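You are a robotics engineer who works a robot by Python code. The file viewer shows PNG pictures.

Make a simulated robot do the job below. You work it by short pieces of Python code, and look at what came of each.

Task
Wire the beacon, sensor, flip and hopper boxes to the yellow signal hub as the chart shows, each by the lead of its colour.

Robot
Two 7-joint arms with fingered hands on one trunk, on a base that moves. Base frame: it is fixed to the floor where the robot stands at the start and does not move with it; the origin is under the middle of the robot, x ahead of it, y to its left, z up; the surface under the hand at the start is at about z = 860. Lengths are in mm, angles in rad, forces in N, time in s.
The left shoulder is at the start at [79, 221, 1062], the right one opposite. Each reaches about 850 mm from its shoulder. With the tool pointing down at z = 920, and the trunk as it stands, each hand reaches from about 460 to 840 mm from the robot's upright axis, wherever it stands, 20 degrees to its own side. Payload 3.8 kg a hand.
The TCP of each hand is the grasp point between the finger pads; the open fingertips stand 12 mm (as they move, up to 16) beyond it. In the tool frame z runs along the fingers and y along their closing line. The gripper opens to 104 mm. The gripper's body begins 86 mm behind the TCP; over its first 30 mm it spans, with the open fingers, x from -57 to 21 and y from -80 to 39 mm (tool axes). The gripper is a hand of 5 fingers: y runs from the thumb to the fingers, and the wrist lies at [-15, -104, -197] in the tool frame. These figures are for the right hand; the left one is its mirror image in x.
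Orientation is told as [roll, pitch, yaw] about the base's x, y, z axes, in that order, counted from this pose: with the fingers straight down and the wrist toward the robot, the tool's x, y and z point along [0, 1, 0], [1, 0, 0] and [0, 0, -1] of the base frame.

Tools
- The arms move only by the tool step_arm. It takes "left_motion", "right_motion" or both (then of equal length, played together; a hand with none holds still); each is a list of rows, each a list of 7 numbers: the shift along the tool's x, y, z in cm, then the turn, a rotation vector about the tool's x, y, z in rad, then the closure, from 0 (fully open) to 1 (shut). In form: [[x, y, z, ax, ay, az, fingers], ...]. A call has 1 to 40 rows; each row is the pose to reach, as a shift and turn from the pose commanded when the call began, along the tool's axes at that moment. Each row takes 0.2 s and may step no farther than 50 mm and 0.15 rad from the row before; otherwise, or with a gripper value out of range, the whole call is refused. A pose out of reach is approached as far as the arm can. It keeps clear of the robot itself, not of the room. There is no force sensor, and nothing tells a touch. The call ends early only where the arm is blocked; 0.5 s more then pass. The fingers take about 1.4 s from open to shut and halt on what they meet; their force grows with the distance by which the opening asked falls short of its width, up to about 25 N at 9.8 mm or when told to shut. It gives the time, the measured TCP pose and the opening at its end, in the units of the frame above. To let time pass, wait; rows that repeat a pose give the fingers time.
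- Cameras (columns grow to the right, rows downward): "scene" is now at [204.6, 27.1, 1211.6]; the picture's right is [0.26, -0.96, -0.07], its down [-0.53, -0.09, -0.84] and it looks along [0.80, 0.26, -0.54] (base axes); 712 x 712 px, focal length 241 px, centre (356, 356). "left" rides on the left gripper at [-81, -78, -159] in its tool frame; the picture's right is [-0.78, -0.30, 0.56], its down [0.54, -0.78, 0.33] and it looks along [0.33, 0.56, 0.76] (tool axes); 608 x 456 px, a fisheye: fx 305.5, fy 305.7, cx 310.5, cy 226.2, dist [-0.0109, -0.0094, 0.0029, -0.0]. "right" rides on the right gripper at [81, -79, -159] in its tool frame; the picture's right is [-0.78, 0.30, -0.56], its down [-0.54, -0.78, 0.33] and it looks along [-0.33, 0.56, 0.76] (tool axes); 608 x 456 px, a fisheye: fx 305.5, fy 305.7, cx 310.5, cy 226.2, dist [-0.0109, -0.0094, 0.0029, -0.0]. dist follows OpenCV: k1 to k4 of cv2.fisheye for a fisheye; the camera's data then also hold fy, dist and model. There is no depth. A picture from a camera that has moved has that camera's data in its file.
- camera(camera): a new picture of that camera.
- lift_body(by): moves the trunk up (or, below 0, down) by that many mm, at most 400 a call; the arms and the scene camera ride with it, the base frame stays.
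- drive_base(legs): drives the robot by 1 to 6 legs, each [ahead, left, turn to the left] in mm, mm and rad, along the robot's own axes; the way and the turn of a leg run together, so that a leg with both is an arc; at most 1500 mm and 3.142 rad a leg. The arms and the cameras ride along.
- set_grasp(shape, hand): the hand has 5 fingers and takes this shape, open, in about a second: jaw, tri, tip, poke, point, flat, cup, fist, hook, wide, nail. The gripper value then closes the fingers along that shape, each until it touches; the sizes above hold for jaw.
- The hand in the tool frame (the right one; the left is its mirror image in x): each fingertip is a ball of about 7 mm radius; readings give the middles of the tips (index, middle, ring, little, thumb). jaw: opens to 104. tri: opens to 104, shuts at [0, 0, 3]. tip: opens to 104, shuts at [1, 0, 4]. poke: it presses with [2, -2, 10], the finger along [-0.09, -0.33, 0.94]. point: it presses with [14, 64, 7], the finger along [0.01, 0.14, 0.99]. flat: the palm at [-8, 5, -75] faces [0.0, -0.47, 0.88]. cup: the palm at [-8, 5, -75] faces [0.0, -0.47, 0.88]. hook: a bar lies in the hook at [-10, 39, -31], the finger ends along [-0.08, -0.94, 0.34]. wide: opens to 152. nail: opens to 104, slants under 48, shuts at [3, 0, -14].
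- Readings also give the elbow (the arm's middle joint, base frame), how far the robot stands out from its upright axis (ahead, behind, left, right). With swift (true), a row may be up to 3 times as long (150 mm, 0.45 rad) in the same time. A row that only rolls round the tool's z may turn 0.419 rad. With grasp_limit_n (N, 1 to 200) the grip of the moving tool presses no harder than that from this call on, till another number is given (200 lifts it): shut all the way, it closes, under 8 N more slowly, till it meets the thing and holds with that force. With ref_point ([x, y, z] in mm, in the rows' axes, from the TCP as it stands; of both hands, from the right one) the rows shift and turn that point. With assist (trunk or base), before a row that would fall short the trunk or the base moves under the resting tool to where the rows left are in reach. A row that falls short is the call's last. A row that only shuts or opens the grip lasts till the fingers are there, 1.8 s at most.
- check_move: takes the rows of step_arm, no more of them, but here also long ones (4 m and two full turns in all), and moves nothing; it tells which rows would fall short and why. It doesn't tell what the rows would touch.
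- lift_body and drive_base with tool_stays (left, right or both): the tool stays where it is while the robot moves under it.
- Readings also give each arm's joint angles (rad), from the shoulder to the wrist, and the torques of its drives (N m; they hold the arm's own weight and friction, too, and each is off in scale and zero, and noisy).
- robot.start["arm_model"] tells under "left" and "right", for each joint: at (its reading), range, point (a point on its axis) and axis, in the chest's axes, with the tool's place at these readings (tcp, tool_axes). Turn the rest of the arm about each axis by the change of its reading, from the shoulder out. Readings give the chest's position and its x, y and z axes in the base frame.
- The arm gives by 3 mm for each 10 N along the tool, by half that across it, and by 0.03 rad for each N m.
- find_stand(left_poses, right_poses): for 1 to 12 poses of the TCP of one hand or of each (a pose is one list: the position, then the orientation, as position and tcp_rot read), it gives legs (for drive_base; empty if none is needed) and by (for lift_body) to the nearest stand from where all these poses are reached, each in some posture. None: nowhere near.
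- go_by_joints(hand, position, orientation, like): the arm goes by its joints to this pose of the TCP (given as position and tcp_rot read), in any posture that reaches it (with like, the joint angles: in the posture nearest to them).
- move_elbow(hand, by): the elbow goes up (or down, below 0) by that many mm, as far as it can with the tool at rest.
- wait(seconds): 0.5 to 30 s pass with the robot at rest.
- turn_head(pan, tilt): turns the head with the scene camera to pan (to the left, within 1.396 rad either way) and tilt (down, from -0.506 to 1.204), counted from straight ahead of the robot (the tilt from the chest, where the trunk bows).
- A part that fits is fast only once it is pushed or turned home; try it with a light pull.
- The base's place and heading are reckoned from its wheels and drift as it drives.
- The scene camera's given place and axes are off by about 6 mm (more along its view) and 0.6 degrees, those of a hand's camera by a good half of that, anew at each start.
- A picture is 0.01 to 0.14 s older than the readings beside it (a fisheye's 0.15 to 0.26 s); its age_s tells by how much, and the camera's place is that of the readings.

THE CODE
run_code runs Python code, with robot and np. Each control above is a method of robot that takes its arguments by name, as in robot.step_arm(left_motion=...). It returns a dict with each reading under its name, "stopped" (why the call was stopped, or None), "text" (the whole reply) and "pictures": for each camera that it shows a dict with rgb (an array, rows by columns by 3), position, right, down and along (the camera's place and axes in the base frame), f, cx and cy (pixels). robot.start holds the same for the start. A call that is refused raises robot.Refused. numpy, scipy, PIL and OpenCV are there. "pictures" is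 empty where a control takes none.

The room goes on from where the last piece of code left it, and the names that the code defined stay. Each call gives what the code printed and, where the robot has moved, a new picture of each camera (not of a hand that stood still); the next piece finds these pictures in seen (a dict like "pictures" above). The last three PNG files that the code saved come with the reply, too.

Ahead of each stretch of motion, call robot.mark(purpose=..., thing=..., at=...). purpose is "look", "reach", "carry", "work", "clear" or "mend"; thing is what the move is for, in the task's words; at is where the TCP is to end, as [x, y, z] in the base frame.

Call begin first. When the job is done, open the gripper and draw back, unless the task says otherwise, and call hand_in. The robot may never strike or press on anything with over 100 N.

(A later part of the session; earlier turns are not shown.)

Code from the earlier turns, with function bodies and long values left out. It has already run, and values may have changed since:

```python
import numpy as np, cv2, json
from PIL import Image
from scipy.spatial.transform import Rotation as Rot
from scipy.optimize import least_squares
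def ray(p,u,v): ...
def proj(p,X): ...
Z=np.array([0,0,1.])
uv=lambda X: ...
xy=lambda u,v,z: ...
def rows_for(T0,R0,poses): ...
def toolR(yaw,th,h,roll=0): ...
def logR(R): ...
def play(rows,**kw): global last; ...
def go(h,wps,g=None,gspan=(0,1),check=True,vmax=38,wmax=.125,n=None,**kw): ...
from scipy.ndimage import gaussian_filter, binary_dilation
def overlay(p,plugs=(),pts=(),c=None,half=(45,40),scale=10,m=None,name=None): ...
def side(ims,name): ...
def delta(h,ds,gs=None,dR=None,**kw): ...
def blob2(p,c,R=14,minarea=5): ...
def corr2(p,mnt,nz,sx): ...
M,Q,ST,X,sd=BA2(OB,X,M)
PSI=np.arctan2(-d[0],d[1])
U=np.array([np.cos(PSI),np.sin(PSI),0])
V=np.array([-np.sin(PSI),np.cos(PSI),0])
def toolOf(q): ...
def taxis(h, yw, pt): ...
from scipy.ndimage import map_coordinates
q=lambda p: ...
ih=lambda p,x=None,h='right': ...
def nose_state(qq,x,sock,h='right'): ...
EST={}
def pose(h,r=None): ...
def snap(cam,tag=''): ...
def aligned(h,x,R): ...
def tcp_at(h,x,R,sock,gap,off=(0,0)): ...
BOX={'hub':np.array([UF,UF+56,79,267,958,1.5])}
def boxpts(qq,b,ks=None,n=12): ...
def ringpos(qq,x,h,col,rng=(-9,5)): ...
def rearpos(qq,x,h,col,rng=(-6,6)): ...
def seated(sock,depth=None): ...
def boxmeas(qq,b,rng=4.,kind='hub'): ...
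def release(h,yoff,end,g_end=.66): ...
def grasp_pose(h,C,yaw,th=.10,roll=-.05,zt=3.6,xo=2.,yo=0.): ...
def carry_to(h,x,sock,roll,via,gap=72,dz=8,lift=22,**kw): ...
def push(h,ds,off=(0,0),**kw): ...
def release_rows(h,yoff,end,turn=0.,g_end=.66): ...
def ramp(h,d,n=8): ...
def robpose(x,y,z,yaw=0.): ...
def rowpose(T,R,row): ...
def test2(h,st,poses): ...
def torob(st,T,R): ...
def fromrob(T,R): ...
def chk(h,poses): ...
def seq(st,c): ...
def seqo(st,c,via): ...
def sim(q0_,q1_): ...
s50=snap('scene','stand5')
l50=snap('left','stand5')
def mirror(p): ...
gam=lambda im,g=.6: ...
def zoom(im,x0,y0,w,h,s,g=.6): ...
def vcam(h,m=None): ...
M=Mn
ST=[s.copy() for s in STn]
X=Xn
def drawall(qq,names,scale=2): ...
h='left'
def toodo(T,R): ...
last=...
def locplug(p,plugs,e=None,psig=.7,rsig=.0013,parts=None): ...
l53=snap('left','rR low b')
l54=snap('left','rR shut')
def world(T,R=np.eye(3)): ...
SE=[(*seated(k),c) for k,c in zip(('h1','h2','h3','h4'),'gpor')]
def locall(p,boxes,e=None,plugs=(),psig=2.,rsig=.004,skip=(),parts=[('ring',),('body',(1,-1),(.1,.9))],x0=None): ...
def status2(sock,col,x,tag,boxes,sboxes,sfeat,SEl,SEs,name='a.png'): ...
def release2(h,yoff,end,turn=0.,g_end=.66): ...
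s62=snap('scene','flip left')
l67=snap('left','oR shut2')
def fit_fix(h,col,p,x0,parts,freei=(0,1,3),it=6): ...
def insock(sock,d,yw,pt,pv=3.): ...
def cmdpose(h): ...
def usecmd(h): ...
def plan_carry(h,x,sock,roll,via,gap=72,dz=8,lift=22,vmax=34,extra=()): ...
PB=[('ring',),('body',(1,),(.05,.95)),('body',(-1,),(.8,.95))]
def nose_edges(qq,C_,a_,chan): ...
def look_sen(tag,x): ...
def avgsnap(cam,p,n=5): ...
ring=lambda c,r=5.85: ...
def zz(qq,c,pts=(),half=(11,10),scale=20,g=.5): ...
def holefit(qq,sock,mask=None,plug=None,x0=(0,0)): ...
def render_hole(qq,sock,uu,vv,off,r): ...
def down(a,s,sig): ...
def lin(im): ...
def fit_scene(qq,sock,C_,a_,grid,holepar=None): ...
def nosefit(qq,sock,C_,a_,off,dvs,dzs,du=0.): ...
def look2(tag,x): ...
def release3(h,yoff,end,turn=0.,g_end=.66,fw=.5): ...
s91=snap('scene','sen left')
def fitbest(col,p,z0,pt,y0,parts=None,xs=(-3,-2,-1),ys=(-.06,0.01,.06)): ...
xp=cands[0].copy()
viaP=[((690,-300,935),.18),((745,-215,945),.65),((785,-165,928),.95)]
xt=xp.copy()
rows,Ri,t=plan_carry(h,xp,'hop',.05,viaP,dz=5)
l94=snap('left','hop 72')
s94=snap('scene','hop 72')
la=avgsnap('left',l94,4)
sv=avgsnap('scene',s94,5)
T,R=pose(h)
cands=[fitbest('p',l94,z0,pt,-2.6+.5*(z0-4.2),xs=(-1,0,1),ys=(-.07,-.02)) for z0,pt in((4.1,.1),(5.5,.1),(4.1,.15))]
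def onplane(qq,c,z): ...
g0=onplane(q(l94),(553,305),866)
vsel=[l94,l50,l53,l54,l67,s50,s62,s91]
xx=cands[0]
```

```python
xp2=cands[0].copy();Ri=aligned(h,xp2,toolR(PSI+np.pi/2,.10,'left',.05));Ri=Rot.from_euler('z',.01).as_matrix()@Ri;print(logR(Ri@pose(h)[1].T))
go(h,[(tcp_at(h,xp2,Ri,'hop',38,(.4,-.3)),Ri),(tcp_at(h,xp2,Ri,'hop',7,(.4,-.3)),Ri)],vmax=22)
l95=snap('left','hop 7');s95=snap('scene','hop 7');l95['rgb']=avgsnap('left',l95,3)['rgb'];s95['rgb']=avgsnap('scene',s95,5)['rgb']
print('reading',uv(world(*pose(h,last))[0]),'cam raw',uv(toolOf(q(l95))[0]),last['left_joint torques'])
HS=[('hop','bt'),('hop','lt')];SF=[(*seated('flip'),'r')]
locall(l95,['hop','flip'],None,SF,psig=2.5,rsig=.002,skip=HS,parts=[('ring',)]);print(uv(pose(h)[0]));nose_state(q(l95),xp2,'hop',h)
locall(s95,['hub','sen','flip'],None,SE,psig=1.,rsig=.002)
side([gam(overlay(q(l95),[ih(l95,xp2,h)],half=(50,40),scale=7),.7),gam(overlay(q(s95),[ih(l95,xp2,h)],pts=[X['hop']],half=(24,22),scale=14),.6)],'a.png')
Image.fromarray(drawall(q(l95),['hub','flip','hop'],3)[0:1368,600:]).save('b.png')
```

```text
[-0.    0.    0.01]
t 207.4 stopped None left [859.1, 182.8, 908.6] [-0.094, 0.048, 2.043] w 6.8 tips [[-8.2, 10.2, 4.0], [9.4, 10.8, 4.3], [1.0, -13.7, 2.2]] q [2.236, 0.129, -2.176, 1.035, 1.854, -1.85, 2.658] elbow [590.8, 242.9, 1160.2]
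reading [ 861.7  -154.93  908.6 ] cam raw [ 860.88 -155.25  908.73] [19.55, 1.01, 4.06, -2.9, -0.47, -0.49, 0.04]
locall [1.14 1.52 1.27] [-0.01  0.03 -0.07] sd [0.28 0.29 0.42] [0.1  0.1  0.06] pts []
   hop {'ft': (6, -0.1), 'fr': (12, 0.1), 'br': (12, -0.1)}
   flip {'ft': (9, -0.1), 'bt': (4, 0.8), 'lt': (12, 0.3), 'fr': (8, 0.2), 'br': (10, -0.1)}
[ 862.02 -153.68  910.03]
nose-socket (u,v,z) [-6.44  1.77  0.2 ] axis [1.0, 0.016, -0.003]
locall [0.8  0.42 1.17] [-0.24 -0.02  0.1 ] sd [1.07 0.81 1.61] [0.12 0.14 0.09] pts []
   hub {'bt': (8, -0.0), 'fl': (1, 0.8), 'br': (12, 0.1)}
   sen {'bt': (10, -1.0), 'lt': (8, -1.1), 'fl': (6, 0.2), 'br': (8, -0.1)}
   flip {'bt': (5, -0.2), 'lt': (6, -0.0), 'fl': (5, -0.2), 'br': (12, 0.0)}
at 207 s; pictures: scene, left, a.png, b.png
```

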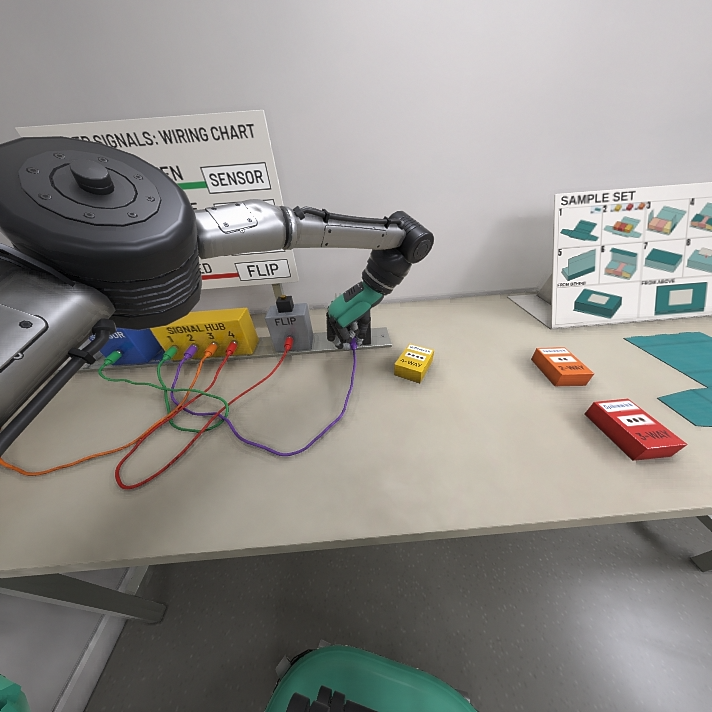

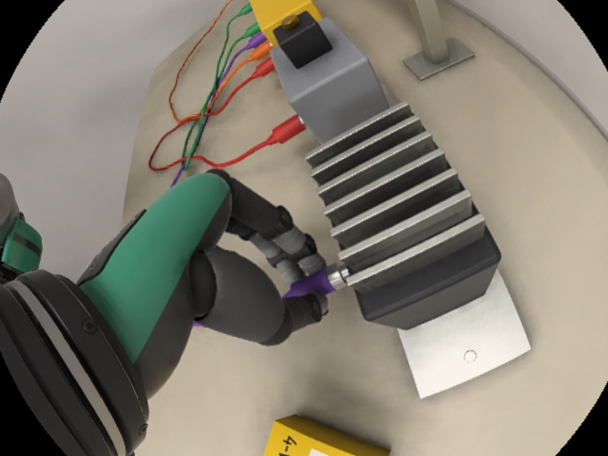

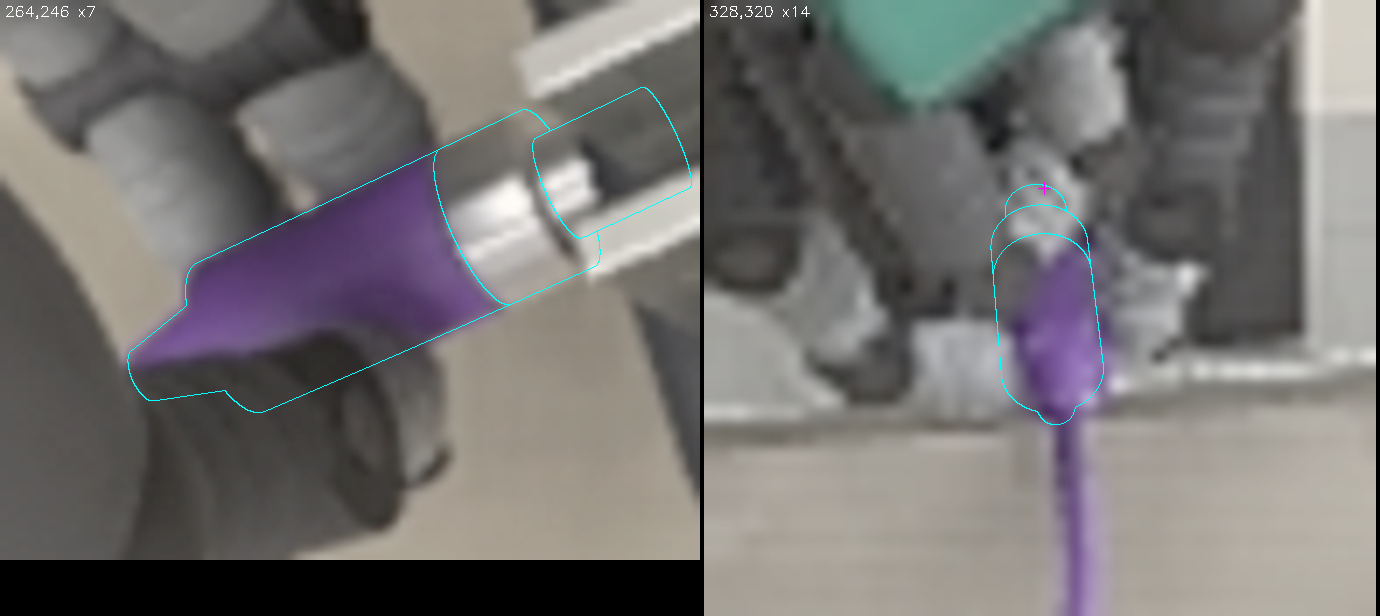

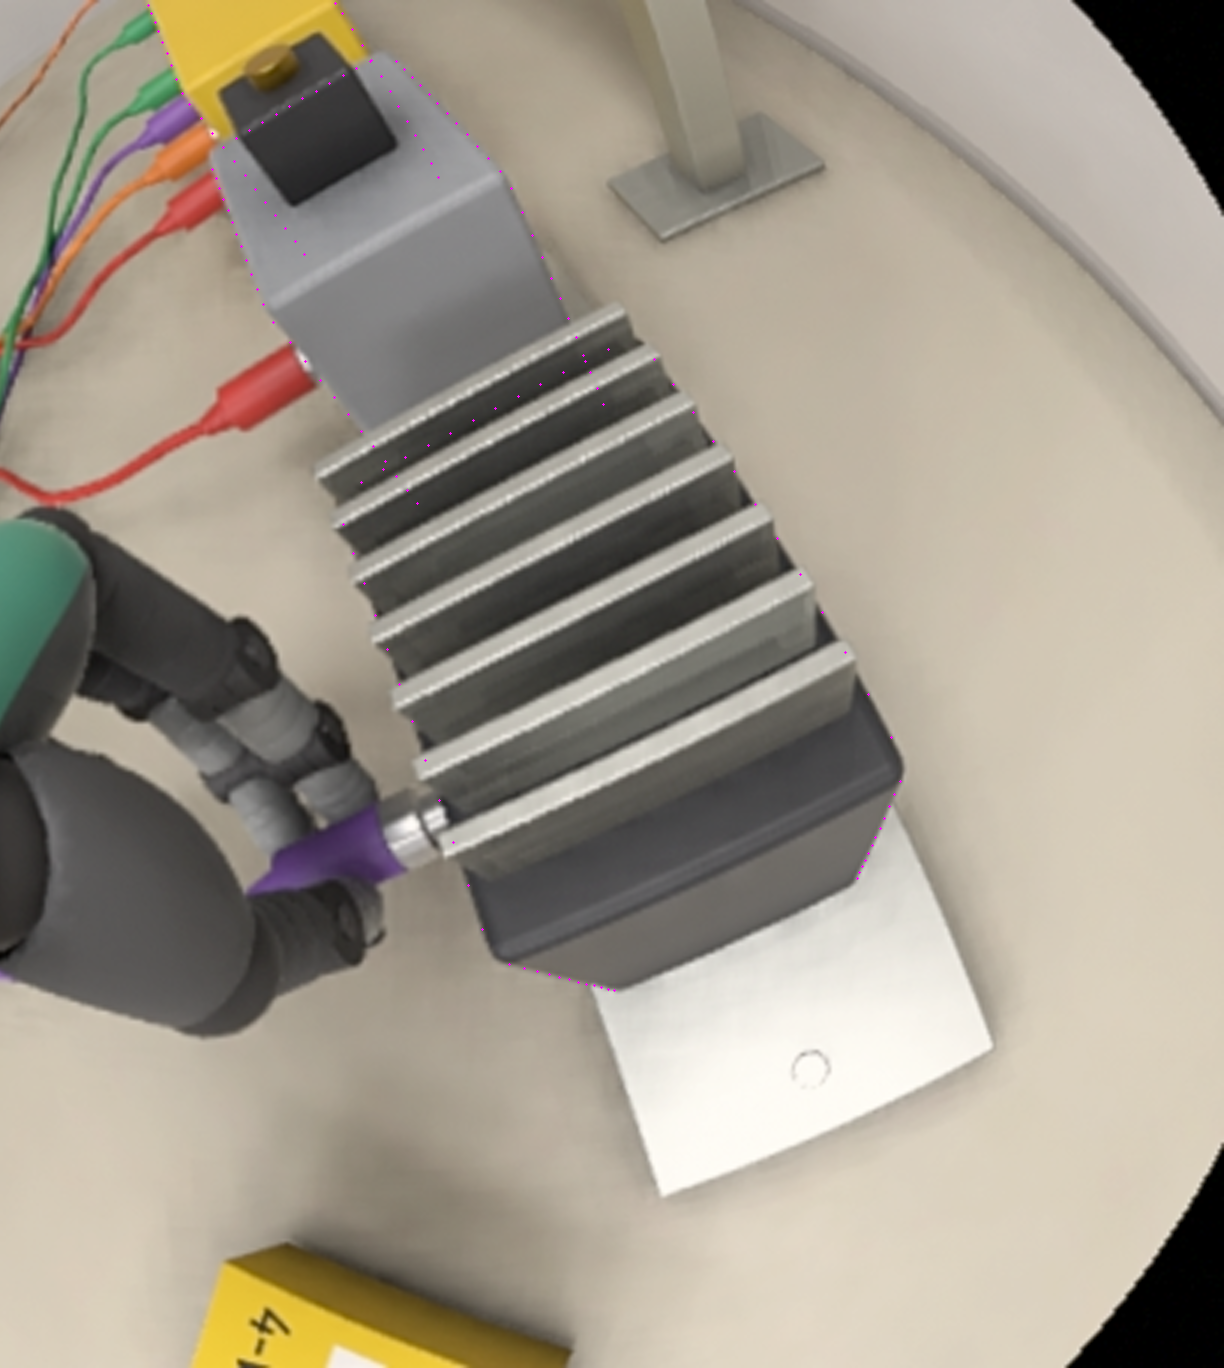

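```python
def scene_align(p,ref,patches):
    """refine the pose of scene view p on static patches (x0,y0,x1,y1,world z or ('u',u)) of the view ref"""
    a0=cv2.cvtColor(ref['rgb'],cv2.COLOR_RGB2GRAY).astype(np.float32);b0=cv2.cvtColor(p['rgb'],cv2.COLOR_RGB2GRAY).astype(np.float32);P=[];Cs=[];q0=corr2(p,M['scene'],np.zeros(6),ST[5])
    for x0,y0,x1,y1,pl in patches:
        c=np.array([(x0+x1)/2,(y0+y1)/2]);o,d=ray(q(ref),*c);Xw=o+d*((pl[1]-o@U)/(d@U) if isinstance(pl,tuple) else (pl-o[2])/d[2]);s0=proj(q0,Xw)-c
        wm=np.array([[1,0,x0+s0[0]],[0,1,y0+s0[1]]],np.float32);cc,wm=cv2.findTransformECC(a0[y0:y1,x0:x1].copy(),b0,wm,cv2.MOTION_TRANSLATION,(3,100,1e-6),None,3)
        P.append(Xw);Cs.append(c+wm[:,2]-[x0,y0])
    P=np.array(P);Cs=np.array(Cs);f=lambda x:np.r_[((proj(corr2(p,M['scene'],x,ST[5]),P)-Cs)/.08).ravel(),x[:3]/1.2,x[3:]/.003]
    s=least_squares(f,np.zeros(6),x_scale=[1,1,1,.003,.003,.003],loss='soft_l1');Q[id(p)]=corr2(p,M['scene'],s.x,ST[5]);print('align',s.x[:3],s.x[3:]*57.3,(s.fun[:2*len(P)]*.08).round(2))
PAT=[(165,320,240,342,('u',901)),(268,312,312,334,('u',901)),(392,345,437,386,880.),(528,346,595,390,880.),(582,398,690,464,885.),(374,327,394,351,866.),(555,215,700,320,('u',1000))]
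scene_align(s95,s91,PAT);scene_align(s94,s91,PAT)
print('hole in s91',blob2(q(s91),proj(q(s91),X['hop']),7)-proj(q(s91),X['hop']))
lum=lambda qq:dict(qq,rgb=np.repeat(cv2.cvtColor(qq['rgb'],cv2.COLOR_RGB2GRAY)[...,None],3,2))
side([gam(overlay(lum(q(s91)),pts=ring(X['hop'])[::3],c=proj(q(s91),X['hop']),half=(10,14),scale=22),.5),gam(overlay(lum(q(s95)),[ih(l95,xp2,h)],half=(10,14),scale=22),.6),gam(overlay(lum(q(s94)),[ih(l94,xp2,h)],half=(10,14),scale=22),.6)],'a.png')
print('px per mm',[(proj(q(s95),X['hop']-45*U+d)-proj(q(s95),X['hop']-45*U)).round(2) for d in(U,V,Z)])
for p in(l95,l94):
    Image.fromarray(zoom(p['rgb'],*((295,90,210,230) if p is l95 else (410,45,198,200)),5,1.)).save('b.png' if p is l95 else 'c.png')
```

```text
align [-0.43 -0.46  0.73] [ 0.05 -0.06  0.04] [-0.22 -0.14  0.    0.43 -0.01  0.05  0.07 -0.01 -0.07 -0.12  0.25  0.06  0.05  0.02]
align [0.21 0.42 0.73] [-0.05 -0.   -0.01] [ 0.01 -0.04 -0.04  0.14  0.11 -0.06  0.02  0.01 -0.01 -0.02 -0.72  0.01  0.02  0.02]
hole in s91 [ 0.03 -0.02]
px per mm [array([-0.02, -0.27]), array([-0.47,  0.04]), array([-0.03, -0.39])]
at 207 s; pictures: a.png, b.png, c.png
```

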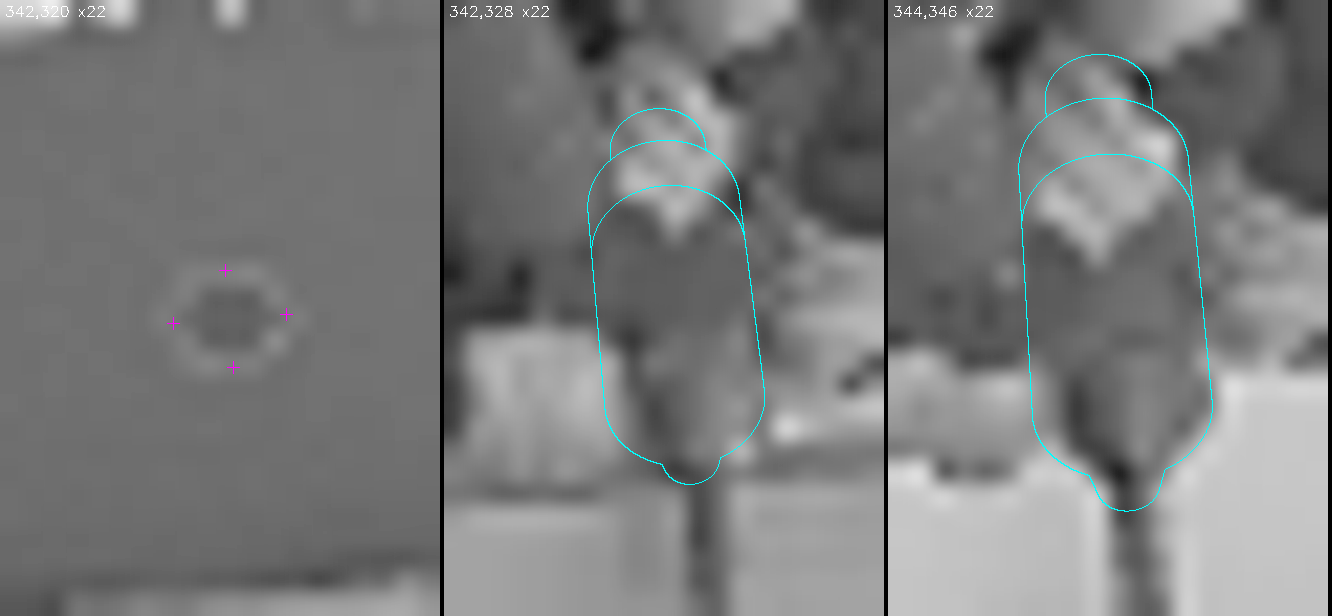

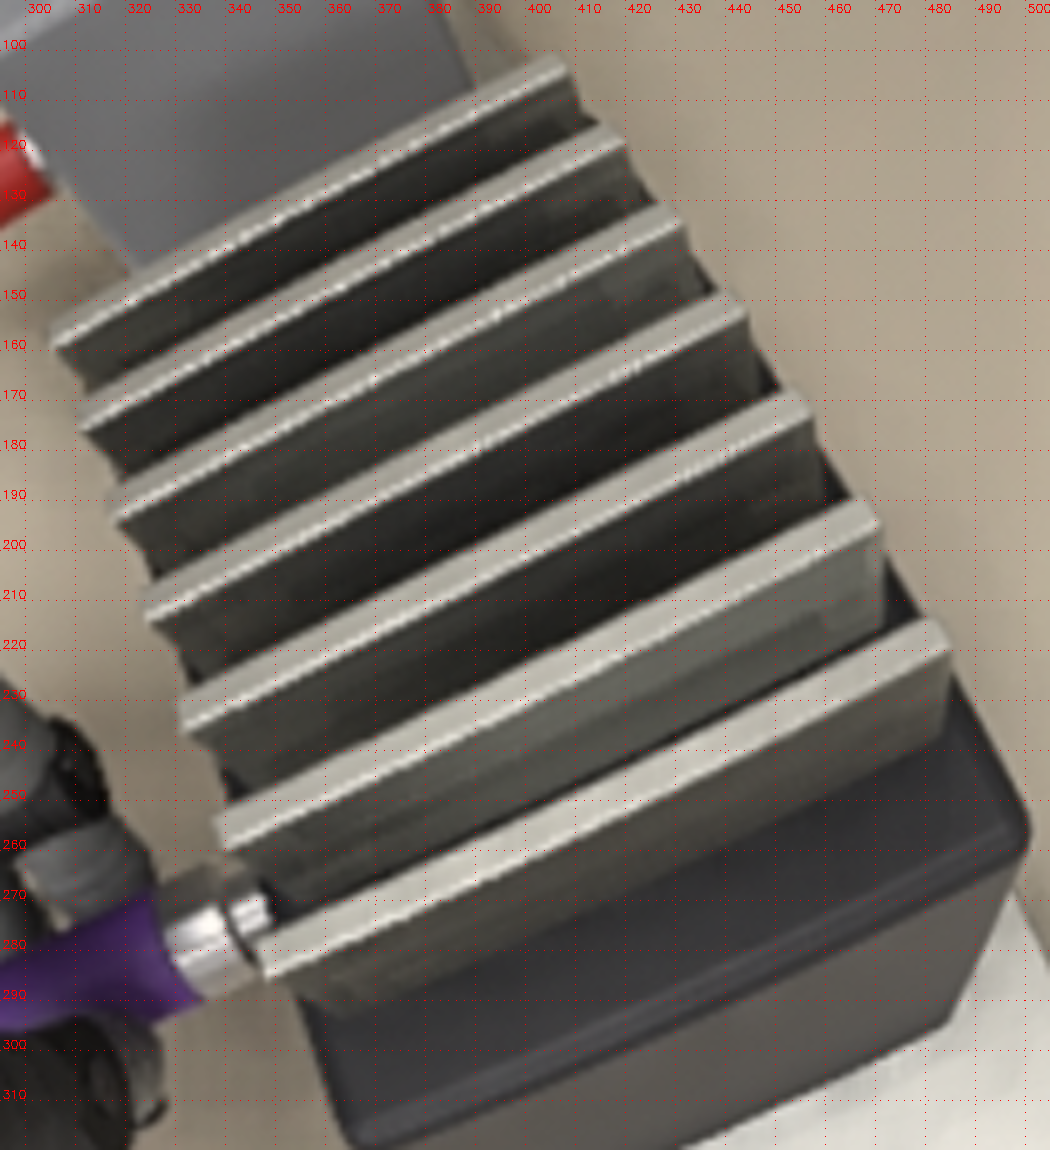

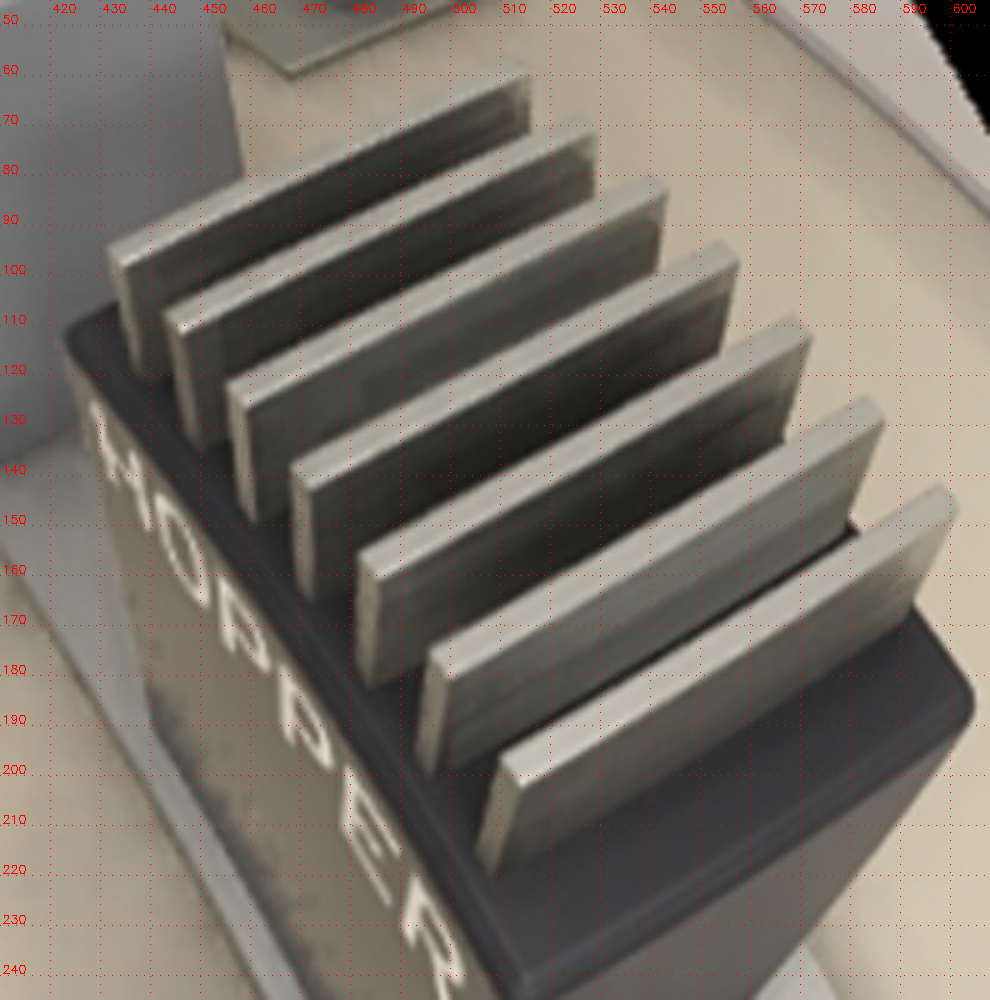

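```python
c95=np.array([[(56,351),(566,70)],[(84,431),(624,144)],[(116,524),(683,227)],[(148,621),(746,316)],[(184,733),(812,416)],[(225,852),(879,524)],[(266,979),(951,648)]])/5+[295,90]
c94=np.array([[(125,268),(529,74)],[(183,334),(596,130)],[(243,404),(668,190)],[(309,489),(740,259)],[(375,578),(812,337)],[(447,679),(884,420)],[(523,787),(958,508)]])/5+[410,45]
hv=uv(X['hop'])
def finpts(F):   # F: dv, spacing, top z, half length, du, thickness
    return np.array([[xy(hv[0]+30+F[4]+sg*F[3],hv[1]+F[0]+(3-k)*F[1]-F[5]/2,F[2]) for sg in(-1,1)] for k in range(7)]).reshape(-1,3)
def finedge(qq,F):
    P=[];S=[]
    for k in range(7):
        for sg in(-1,1):
            if k==0 and sg==1: continue
            for f in np.linspace(-.75,.3,5): P.append(xy(hv[0]+30+F[4]+f*F[3],hv[1]+F[0]+(3-k)*F[1]+sg*F[5]/2,F[2]));S.append(sg)
    P=np.array(P);S=np.array(S);p0=proj(qq,P);t=proj(qq,P+.1*U)-p0;t/=np.linalg.norm(t,axis=1)[:,None];n=np.stack([-t[:,1],t[:,0]],1);n*=np.sign(((proj(qq,P+.1*S[:,None]*V)-p0)*n).sum(1))[:,None];return p0,n
def finmeas(qq,F,rng=2.):
    p0,n=finedge(qq,F);g0=qq['rgb'].astype(float).mean(-1);ts=np.arange(-rng-1.5,rng+1.51,.1);E=[];W=[]
    for c,nn in zip(p0,n):
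        pts=c+ts[:,None,None]*nn+np.arange(-3,3.1,1)[None,:,None]*np.array([-nn[1],nn[0]])-.5;pr=map_coordinates(g0,[pts[...,1],pts[...,0]],order=1).mean(1);g=-gaussian_filter(pr,5,order=1)*10;i=15+g[15:-15].argmax();E.append(c+ts[i]*nn);W.append(float(g[i]>12 and 15<i<len(ts)-16))
    return np.array(E),np.array(W)
def finBA(vs,cs,F,freeF=(0,1,2,3,4,5),sF=(.3,5,10,10,.5,2),psig=2.,rsig=.003,boxes=('hop','flip')):
    F=np.array(F,float);F0=F.copy();N=np.zeros((len(vs),6));fi=list(freeF);cq=lambda p,x:corr2(p,M['left'],x,ST[5])
    for it in range(5):
        ms=[[list(boxmeas(cq(p,x),BOX[nm],[6,4,2.5,2,2][it],nm)) for nm in boxes] for p,x in zip(vs,N)]
        for mm in ms:
            for nm,m in zip(boxes,mm):
                for j,kk in enumerate(m[2]):
                    if (nm,kk) in HS: m[1][12*j:12*j+12]=0
                    if (nm,kk)==('hop','ft'): m[1][12*j+2:12*j+12]=0
        fe=[finmeas(cq(p,x),F,[2.5,2,1.5,1.5,1.5][it]) if (it>0 or c is None) else None for p,x,c in zip(vs,N,cs)]
        def f(y,raw=False):
            FF=F.copy();FF[fi]=y[:len(fi)];r=[((FF-F0)/np.array(sF))];NN=y[len(fi):].reshape(-1,6)
            for p,x,mm,e_,c in zip(vs,NN,ms,fe,cs):
                qq=cq(p,x);r+=[(x[:3]-1.5*U)/psig,x[3:]/rsig]
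                if c is not None: r.append(((proj(qq,finpts(FF))-c.reshape(-1,2))/.8).ravel())
                if e_ is not None: p0,n=finedge(qq,FF);r.append(((p0-e_[0])*n).sum(1)*e_[1]/.5)
                for nm,(Ee,w,ks) in zip(boxes,mm): p0,nn,_=boxpts(qq,BOX[nm],ks);r.append(((p0-Ee)*nn).sum(1)*w/.7)
            return r if raw else np.concatenate(r)
        s=least_squares(f,np.r_[F[fi],N.ravel()],x_scale=np.r_[[1]*len(fi),np.tile([1,1,1,.003,.003,.003],len(vs))],loss='cauchy',f_scale=1.5);F[fi]=s.x[:len(fi)];N=s.x[len(fi):].reshape(-1,6)
    sd=np.sqrt(np.diag(np.linalg.inv(s.jac.T@s.jac)));print('F',F,'sd',sd[:len(fi)],'rms',[round(float(np.sqrt(np.mean(z[z!=0]**2))),2) for z in f(s.x,True) if (z!=0).any()])
    for p,x,sd_ in zip(vs,N,sd[len(fi):].reshape(-1,6)):
        Q[id(p)]=cq(p,x);print(p['tag'],uv(x[:3]),uv(x[3:])*57.3,'sd',sd_[:3],'tool-socket',uv(toolOf(q(p))[0]-X['hop']))
        if p['read'] is last: EST['left']=(last,)+toolOf(q(p))
    return F
FIN=finBA([l94,l95],[c94,c95],[0,10,980,25,0,2.4]);nose_state(q(l94),xp2,'hop',h);nose_state(q(l95),xp2,'hop',h)
FIN2=finBA([l94,l95],[c94,c95],FIN*[0,1,1,1,0,1],sF=(3,5,10,10,3,2));nose_state(q(l94),xp2,'hop',h);nose_state(q(l95),xp2,'hop',h)
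```

```text
F [  0.1   10.02 978.68  25.7   -0.15   3.03] sd [0.25 0.04 0.5  0.13 0.15 0.04] rms [0.23, 0.42, 1.16, 0.48, 0.28, 0.91, 0.49, 0.49, 0.32, 0.36, 0.4, 0.22, 1.1]
hop 72 [0.57 0.53 0.97] [-0.11 -0.07 -0.32] sd [0.51 0.33 0.46] tool-socket [-104.61    2.76   10.07]
hop 7 [1.02 1.44 0.79] [ 0.03  0.02 -0.09] sd [0.31 0.28 0.4 ] tool-socket [-39.25   3.92   3.77]
nose-socket (u,v,z) [-71.88   0.1    6.22] axis [1.0, -0.001, 0.002]
nose-socket (u,v,z) [-6.5   1.84 -0.24] axis [1.0, 0.016, -0.003]
F [  0.37  10.05 978.38  25.81  -0.12   3.04] sd [0.41 0.06 0.64 0.19 0.16 0.05] rms [0.05, 0.52, 1.43, 0.48, 0.28, 0.97, 0.61, 0.51, 0.3, 0.36, 0.4, 0.21, 1.09]
hop 72 [0.13 0.61 1.01] [-0.12 -0.14 -0.38] sd [0.76 0.34 0.46] tool-socket [-104.75    2.88   10.01]
hop 7 [1.07 1.49 0.88] [ 0.02  0.03 -0.08] sd [0.33 0.3  0.41] tool-socket [-39.23   3.91   3.86]
nose-socket (u,v,z) [-72.02   0.2    6.2 ] axis [1.0, -0.002, 0.003]
nose-socket (u,v,z) [-6.49  1.83 -0.16] axis [1.0, 0.016, -0.003]
at 207 s; pictures: none, as the robot has not moved
```

```python
robot.mark(purpose='work',thing='purple lead plug into the hopper box socket',at=[float(a) for a in toodo(X['hop']-22*U,np.eye(3))[0]])
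xx,e,rr,nm=fit_fix(h,'p',l95,xp2,PB);print(xx.round(3),e);nose_state(q(l95),xx,'hop',h)
print('rear0',rearpos(q(l95),xp2,h,'p'),'ring0',ringpos(q(l95),xp2,h,'p',(-3,3)),last['left_joint torques'])
dd=[xy(*d) for d in((2,-1.3,.1),(4.5,-1.3,.1),(6.7,-1.3,.1),(8.6,-1.3,.1),(10,-1.3,.1),(10.2,-1.3,.1))]
T,R=pose(h);t=robot.check_move(left_motion=rows_for(T,R,[(T+d,R,1) for d in dd+[dd[-1]+20*U]]))['text'];assert 'every' in t,t
delta(h,dd)
def status3(tag,x):
    p=snap('left',tag);s=snap('scene',tag);finBA([p],[None],FIN,freeF=(0,),sF=(.01,1,1,1,1,1))
    try: scene_align(s,s91,PAT[1:])
    except Exception as ex: print('align failed')
    a_=taxis(h,x[3],x[4]);d1=rearpos(q(p),x,h,'p',(-7,4));xn=x.copy();xn[:3]+=d1*a_
    print('slide in hand: rear',round(d1,2));nose_state(q(p),xn,'hop',h);print('torques',last[h+'_joint torques'])
    side([gam(overlay(q(p),[ih(p,xn,h)],c=proj(q(p),ih(p,xn,h)[0]),half=(42,34),scale=8),.7),gam(overlay(q(p),[seated('hop')],c=proj(q(p),ih(p,xn,h)[0]),half=(30,34),scale=8),.7),gam(overlay(q(s),[seated('hop')],half=(12,19),scale=14),.7)],'a.png')
    return p,s,xn
l96,s96,xn=status3('hop in',xp2)
```

```text
[-0.11 -2.51  4.1  -0.06  0.1 ] 0.6191491082006642
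nose-socket (u,v,z) [-6.73  1.87 -0.19] axis [1.0, 0.019, -0.003]
rear0 -0.3499999999998771 ring0 -0.30000000000002025 [19.55, 1.01, 4.06, -2.9, -0.47, -0.49, 0.04]
t 208.9 stopped None left [867.2, 184.0, 910.1] [-0.096, 0.048, 2.043] w 6.6 tips [[-7.4, 8.9, 4.0], [9.4, 10.8, 4.3], [1.0, -13.7, 2.2]] q [2.215, 0.108, -2.176, 0.97, 1.843, -1.855, 2.623] elbow [592.0, 241.4, 1155.3]
F [  0.1   10.02 978.68  25.7   -0.15   3.03] sd [0.01] rms [0.04, 0.52, 0.72, 0.42, 0.22, 1.12]
hop in [ 0.71  1.61 -0.04] [ 0.05  0.06 -0.2 ] sd [0.4  0.21 0.15] tool-socket [-31.15   2.49   4.48]
align [-0.05  0.2   0.43] [-0.03 -0.05  0.01] [-0.13  0.17 -0.01 -0.03  0.1   0.   -0.03 -0.02  0.08 -0.09  0.01  0.06]
slide in hand: rear -0.5
nose-socket (u,v,z) [1.1  0.4  0.48] axis [1.0, 0.016, -0.002]
torques [19.7, 1.61, 4.28, -3.54, -0.68, -0.26, 0.08]
at 209 s; pictures: scene, left, a.png
```

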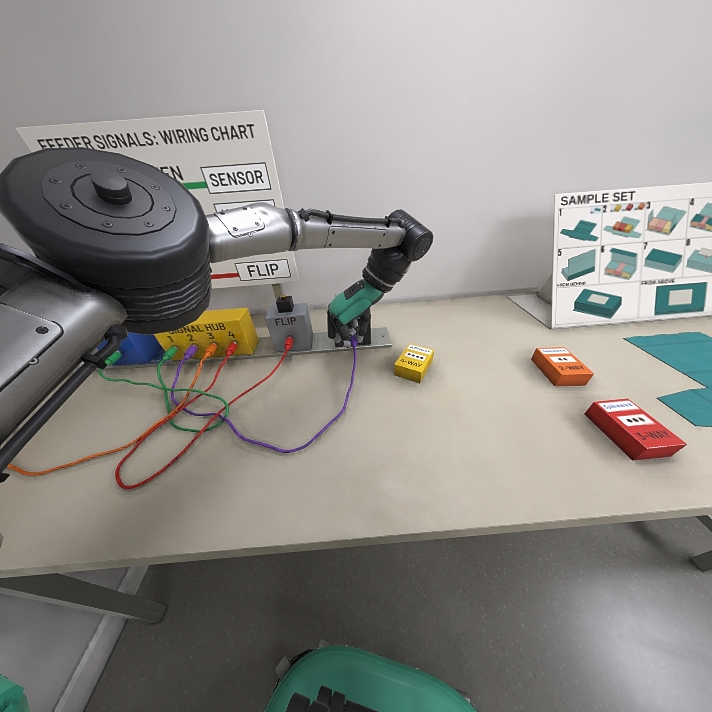

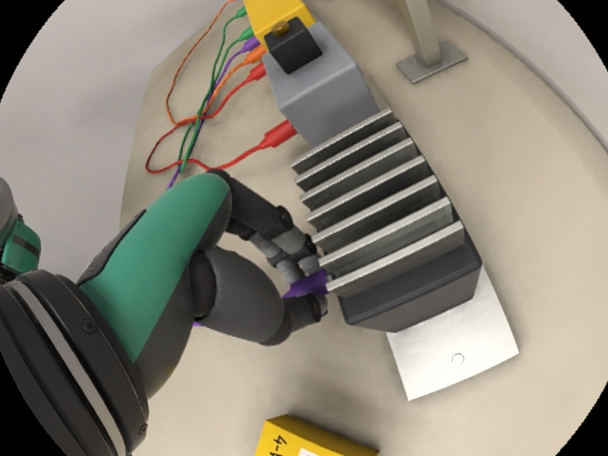

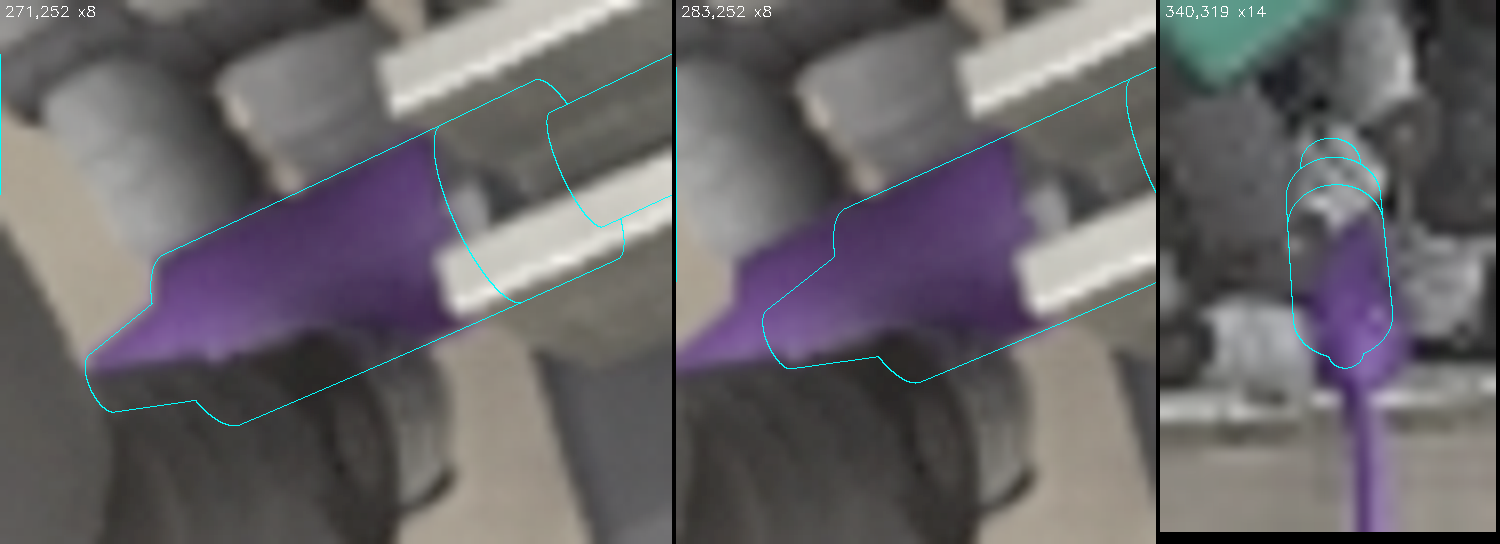

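```python
delta(h,[xy(*d) for d in((2.5,-.2,-.1),(5,-.4,-.2),(7.3,-.5,-.2),(8.7,-.6,-.2),(9,-.6,-.2))],grasp_limit_n=20)
l97,s97,xn=status3('hop in2',xp2)
```

```text
t 210.1 stopped None left [871.7, 187.7, 910.8] [-0.091, 0.047, 2.044] w 6.7 tips [[-8.5, 9.1, 4.2], [10.3, 11.2, 4.2], [1.6, -13.4, 2.7]] q [2.194, 0.086, -2.178, 0.904, 1.833, -1.864, 2.585] elbow [596.7, 233.0, 1146.3]
F [  0.1   10.02 978.68  25.7   -0.15   3.03] sd [0.01] rms [0.02, 0.41, 0.52, 0.41, 0.17, 1.18]
hop in2 [ 1.56  1.16 -0.79] [ 0.09  0.11 -0.08] sd [0.42 0.22 0.17] tool-socket [-25.43   2.46   4.52]
align [0.08 0.5  0.56] [-0.04 -0.02 -0.  ] [-0.11  0.12  0.02 -0.01  0.04  0.02 -0.03 -0.06  0.01 -0.08  0.03  0.07]
slide in hand: rear -1.3
nose-socket (u,v,z) [6.01 0.42 0.37] axis [1.0, 0.018, -0.007]
torques [20.88, 1.22, 3.69, -5.36, -2.15, 1.52, 0.31]
at 210 s; pictures: scene, left, a.png
```

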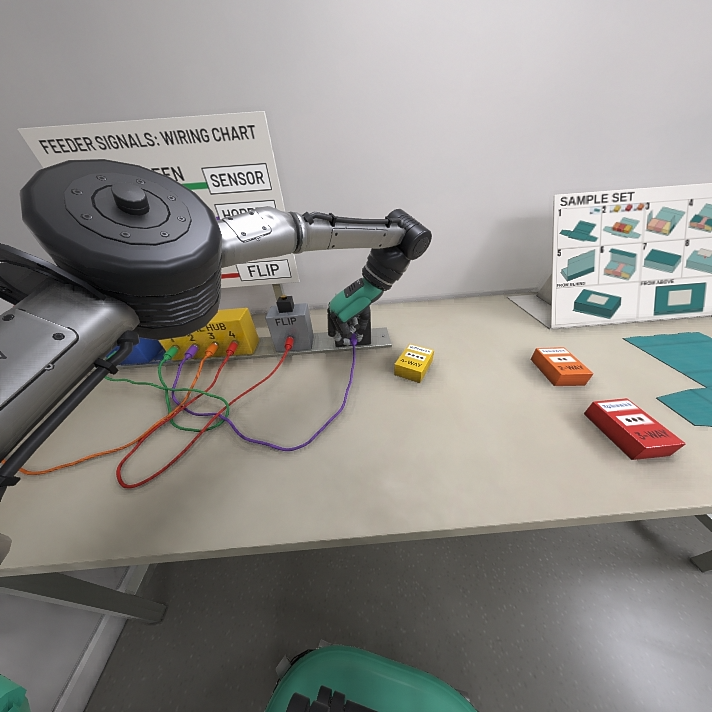

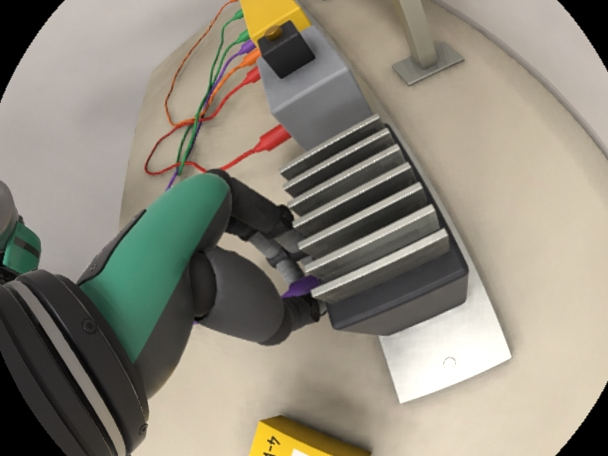

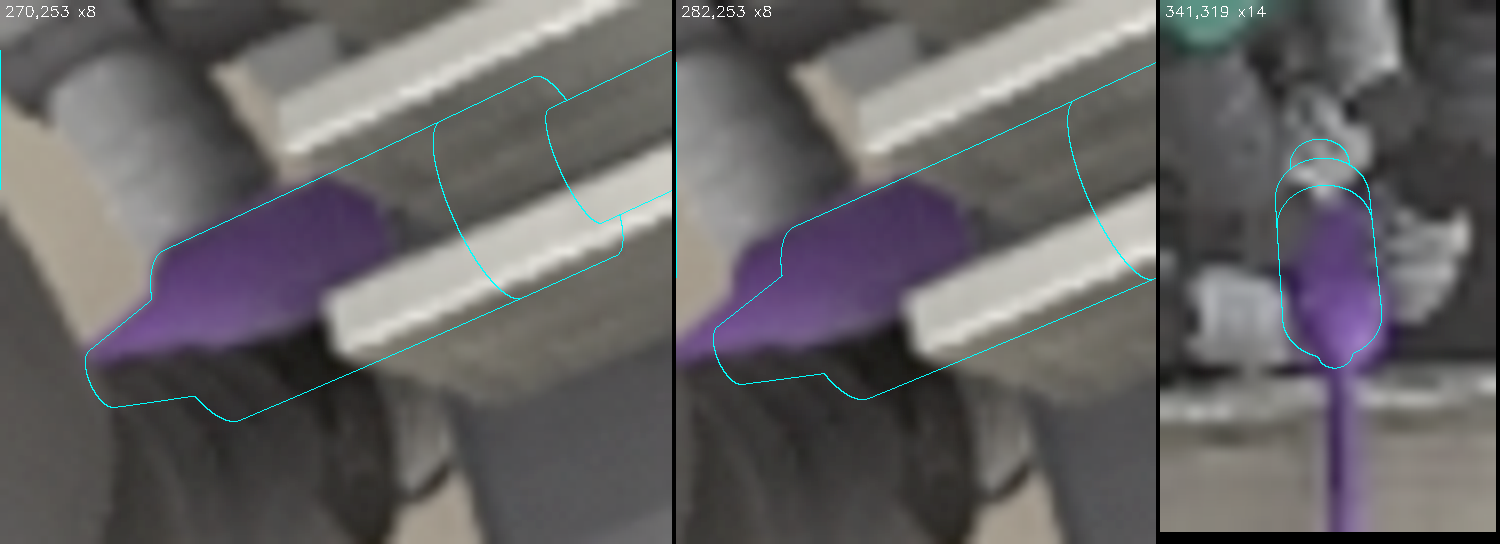

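```python
delta(h,[xy(*d) for d in((2.2,-.1,-.1),(4.5,-.2,-.1),(6.4,-.3,-.1),(7.5,-.3,-.1),(7.8,-.3,-.1))],grasp_limit_n=20)
l98,s98,xn=status3('hop home',xp2)
```

```text
t 211.1 stopped None left [876.6, 188.7, 910.9] [-0.091, 0.047, 2.044] w 6.8 tips [[-6.4, 10.3, 5.7], [9.4, 11.7, 4.0], [2.9, -13.2, 3.4]] q [2.176, 0.066, -2.18, 0.85, 1.824, -1.868, 2.553] elbow [596.4, 226.7, 1144.8]
F [  0.1   10.02 978.68  25.7   -0.15   3.03] sd [0.01] rms [0.04, 0.24, 0.49, 0.46, 0.33, 1.18]
hop home [1.78 0.42 0.65] [ 0.1   0.06 -0.09] sd [0.37 0.21 0.2 ] tool-socket [-18.86   2.13   5.05]
align [0.23 0.73 0.76] [-0.06 -0.   -0.02] [-0.1   0.11 -0.   -0.02  0.08  0.03 -0.03 -0.08  0.02 -0.07  0.03  0.07]
slide in hand: rear -2.7
nose-socket (u,v,z) [11.17  0.05  0.9 ] axis [1.0, 0.018, -0.007]
torques [21.26, 1.79, 3.21, -5.96, -2.54, 2.25, 0.47]
at 211 s; pictures: scene, left, a.png
```

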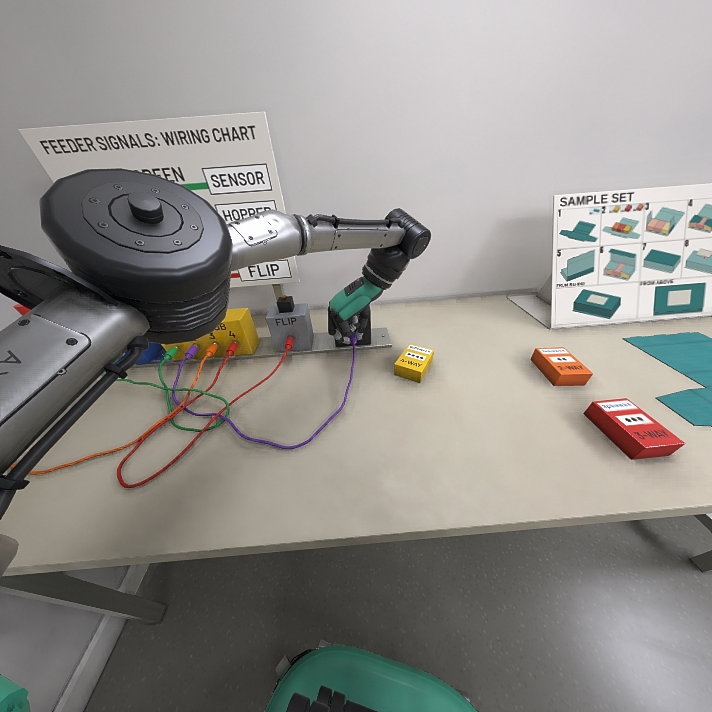

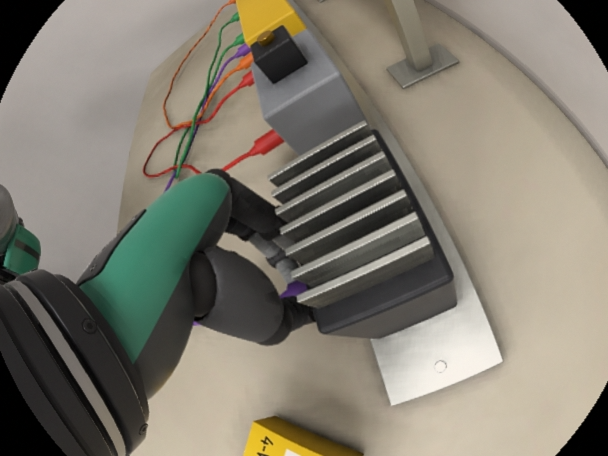

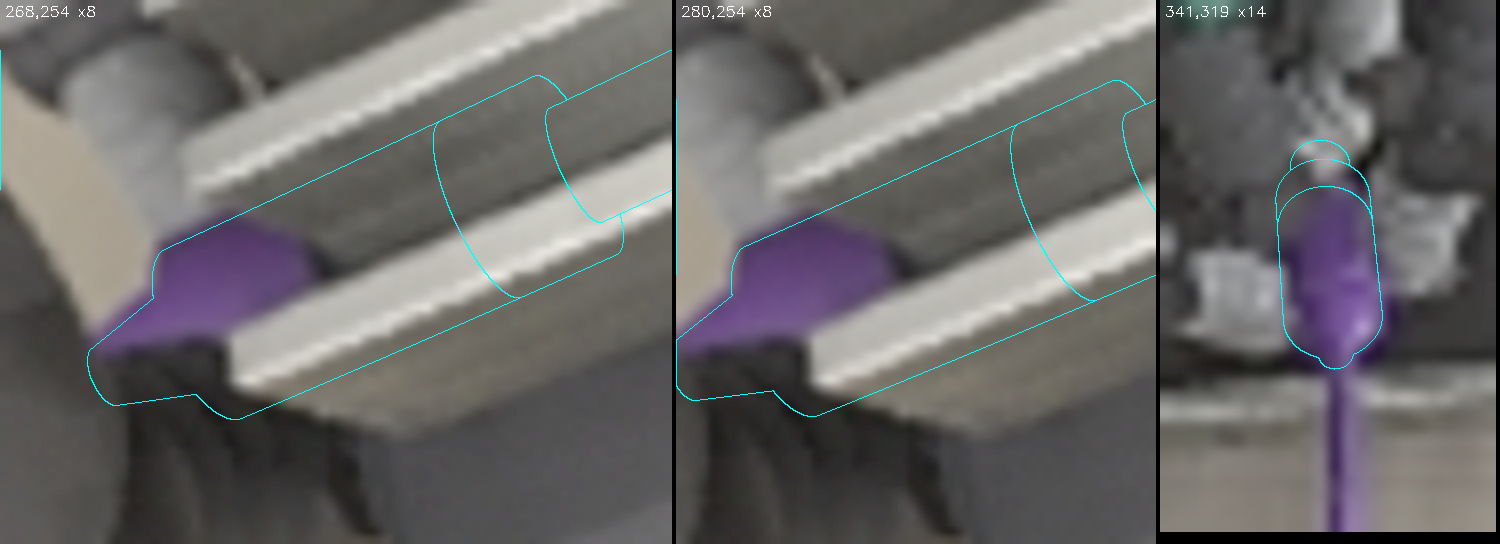

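```python
robot.mark(purpose='work',thing='purple lead plug in the hopper box, light pull check',at=[float(a) for a in toodo(X['hop']-25*U,np.eye(3))[0]])
delta(h,[xy(a,b,0) for a,b in((-3.5,.2),(-7,.4),(-9.8,.6),(-11.6,.7),(-12,.7))],grasp_limit_n=4)
l99,s99,xn=status3('hop pull',xp2)
```

```text
t 212.6 stopped None left [873.3, 187.1, 909.1] [-0.099, 0.049, 2.043] w 6.8 tips [[-9.1, 10.3, 5.1], [8.9, 11.2, 4.0], [-0.7, -14.8, 4.3]] q [2.197, 0.094, -2.169, 0.923, 1.824, -1.861, 2.597] elbow [596.8, 230.9, 1148.5]
F [  0.1   10.02 978.68  25.7   -0.15   3.03] sd [0.01] rms [0.02, 0.32, 0.78, 0.41, 0.21, 1.2]
hop pull [ 1.91  0.83 -0.61] [ 0.11  0.03 -0.2 ] sd [0.38 0.22 0.18] tool-socket [-23.15   2.18   4.01]
align [-0.03  0.45  0.77] [-0.04 -0.01 -0.01] [-0.03  0.19 -0.03 -0.04  0.1   0.01 -0.02 -0.02  0.01 -0.12  0.    0.05]
slide in hand: rear 1.05
nose-socket (u,v,z) [10.66  0.08  0.12] axis [1.0, 0.015, 0.001]
torques [17.31, -0.91, 4.64, -2.47, 0.3, -0.63, -0.08]
at 213 s; pictures: scene, left, a.png
```

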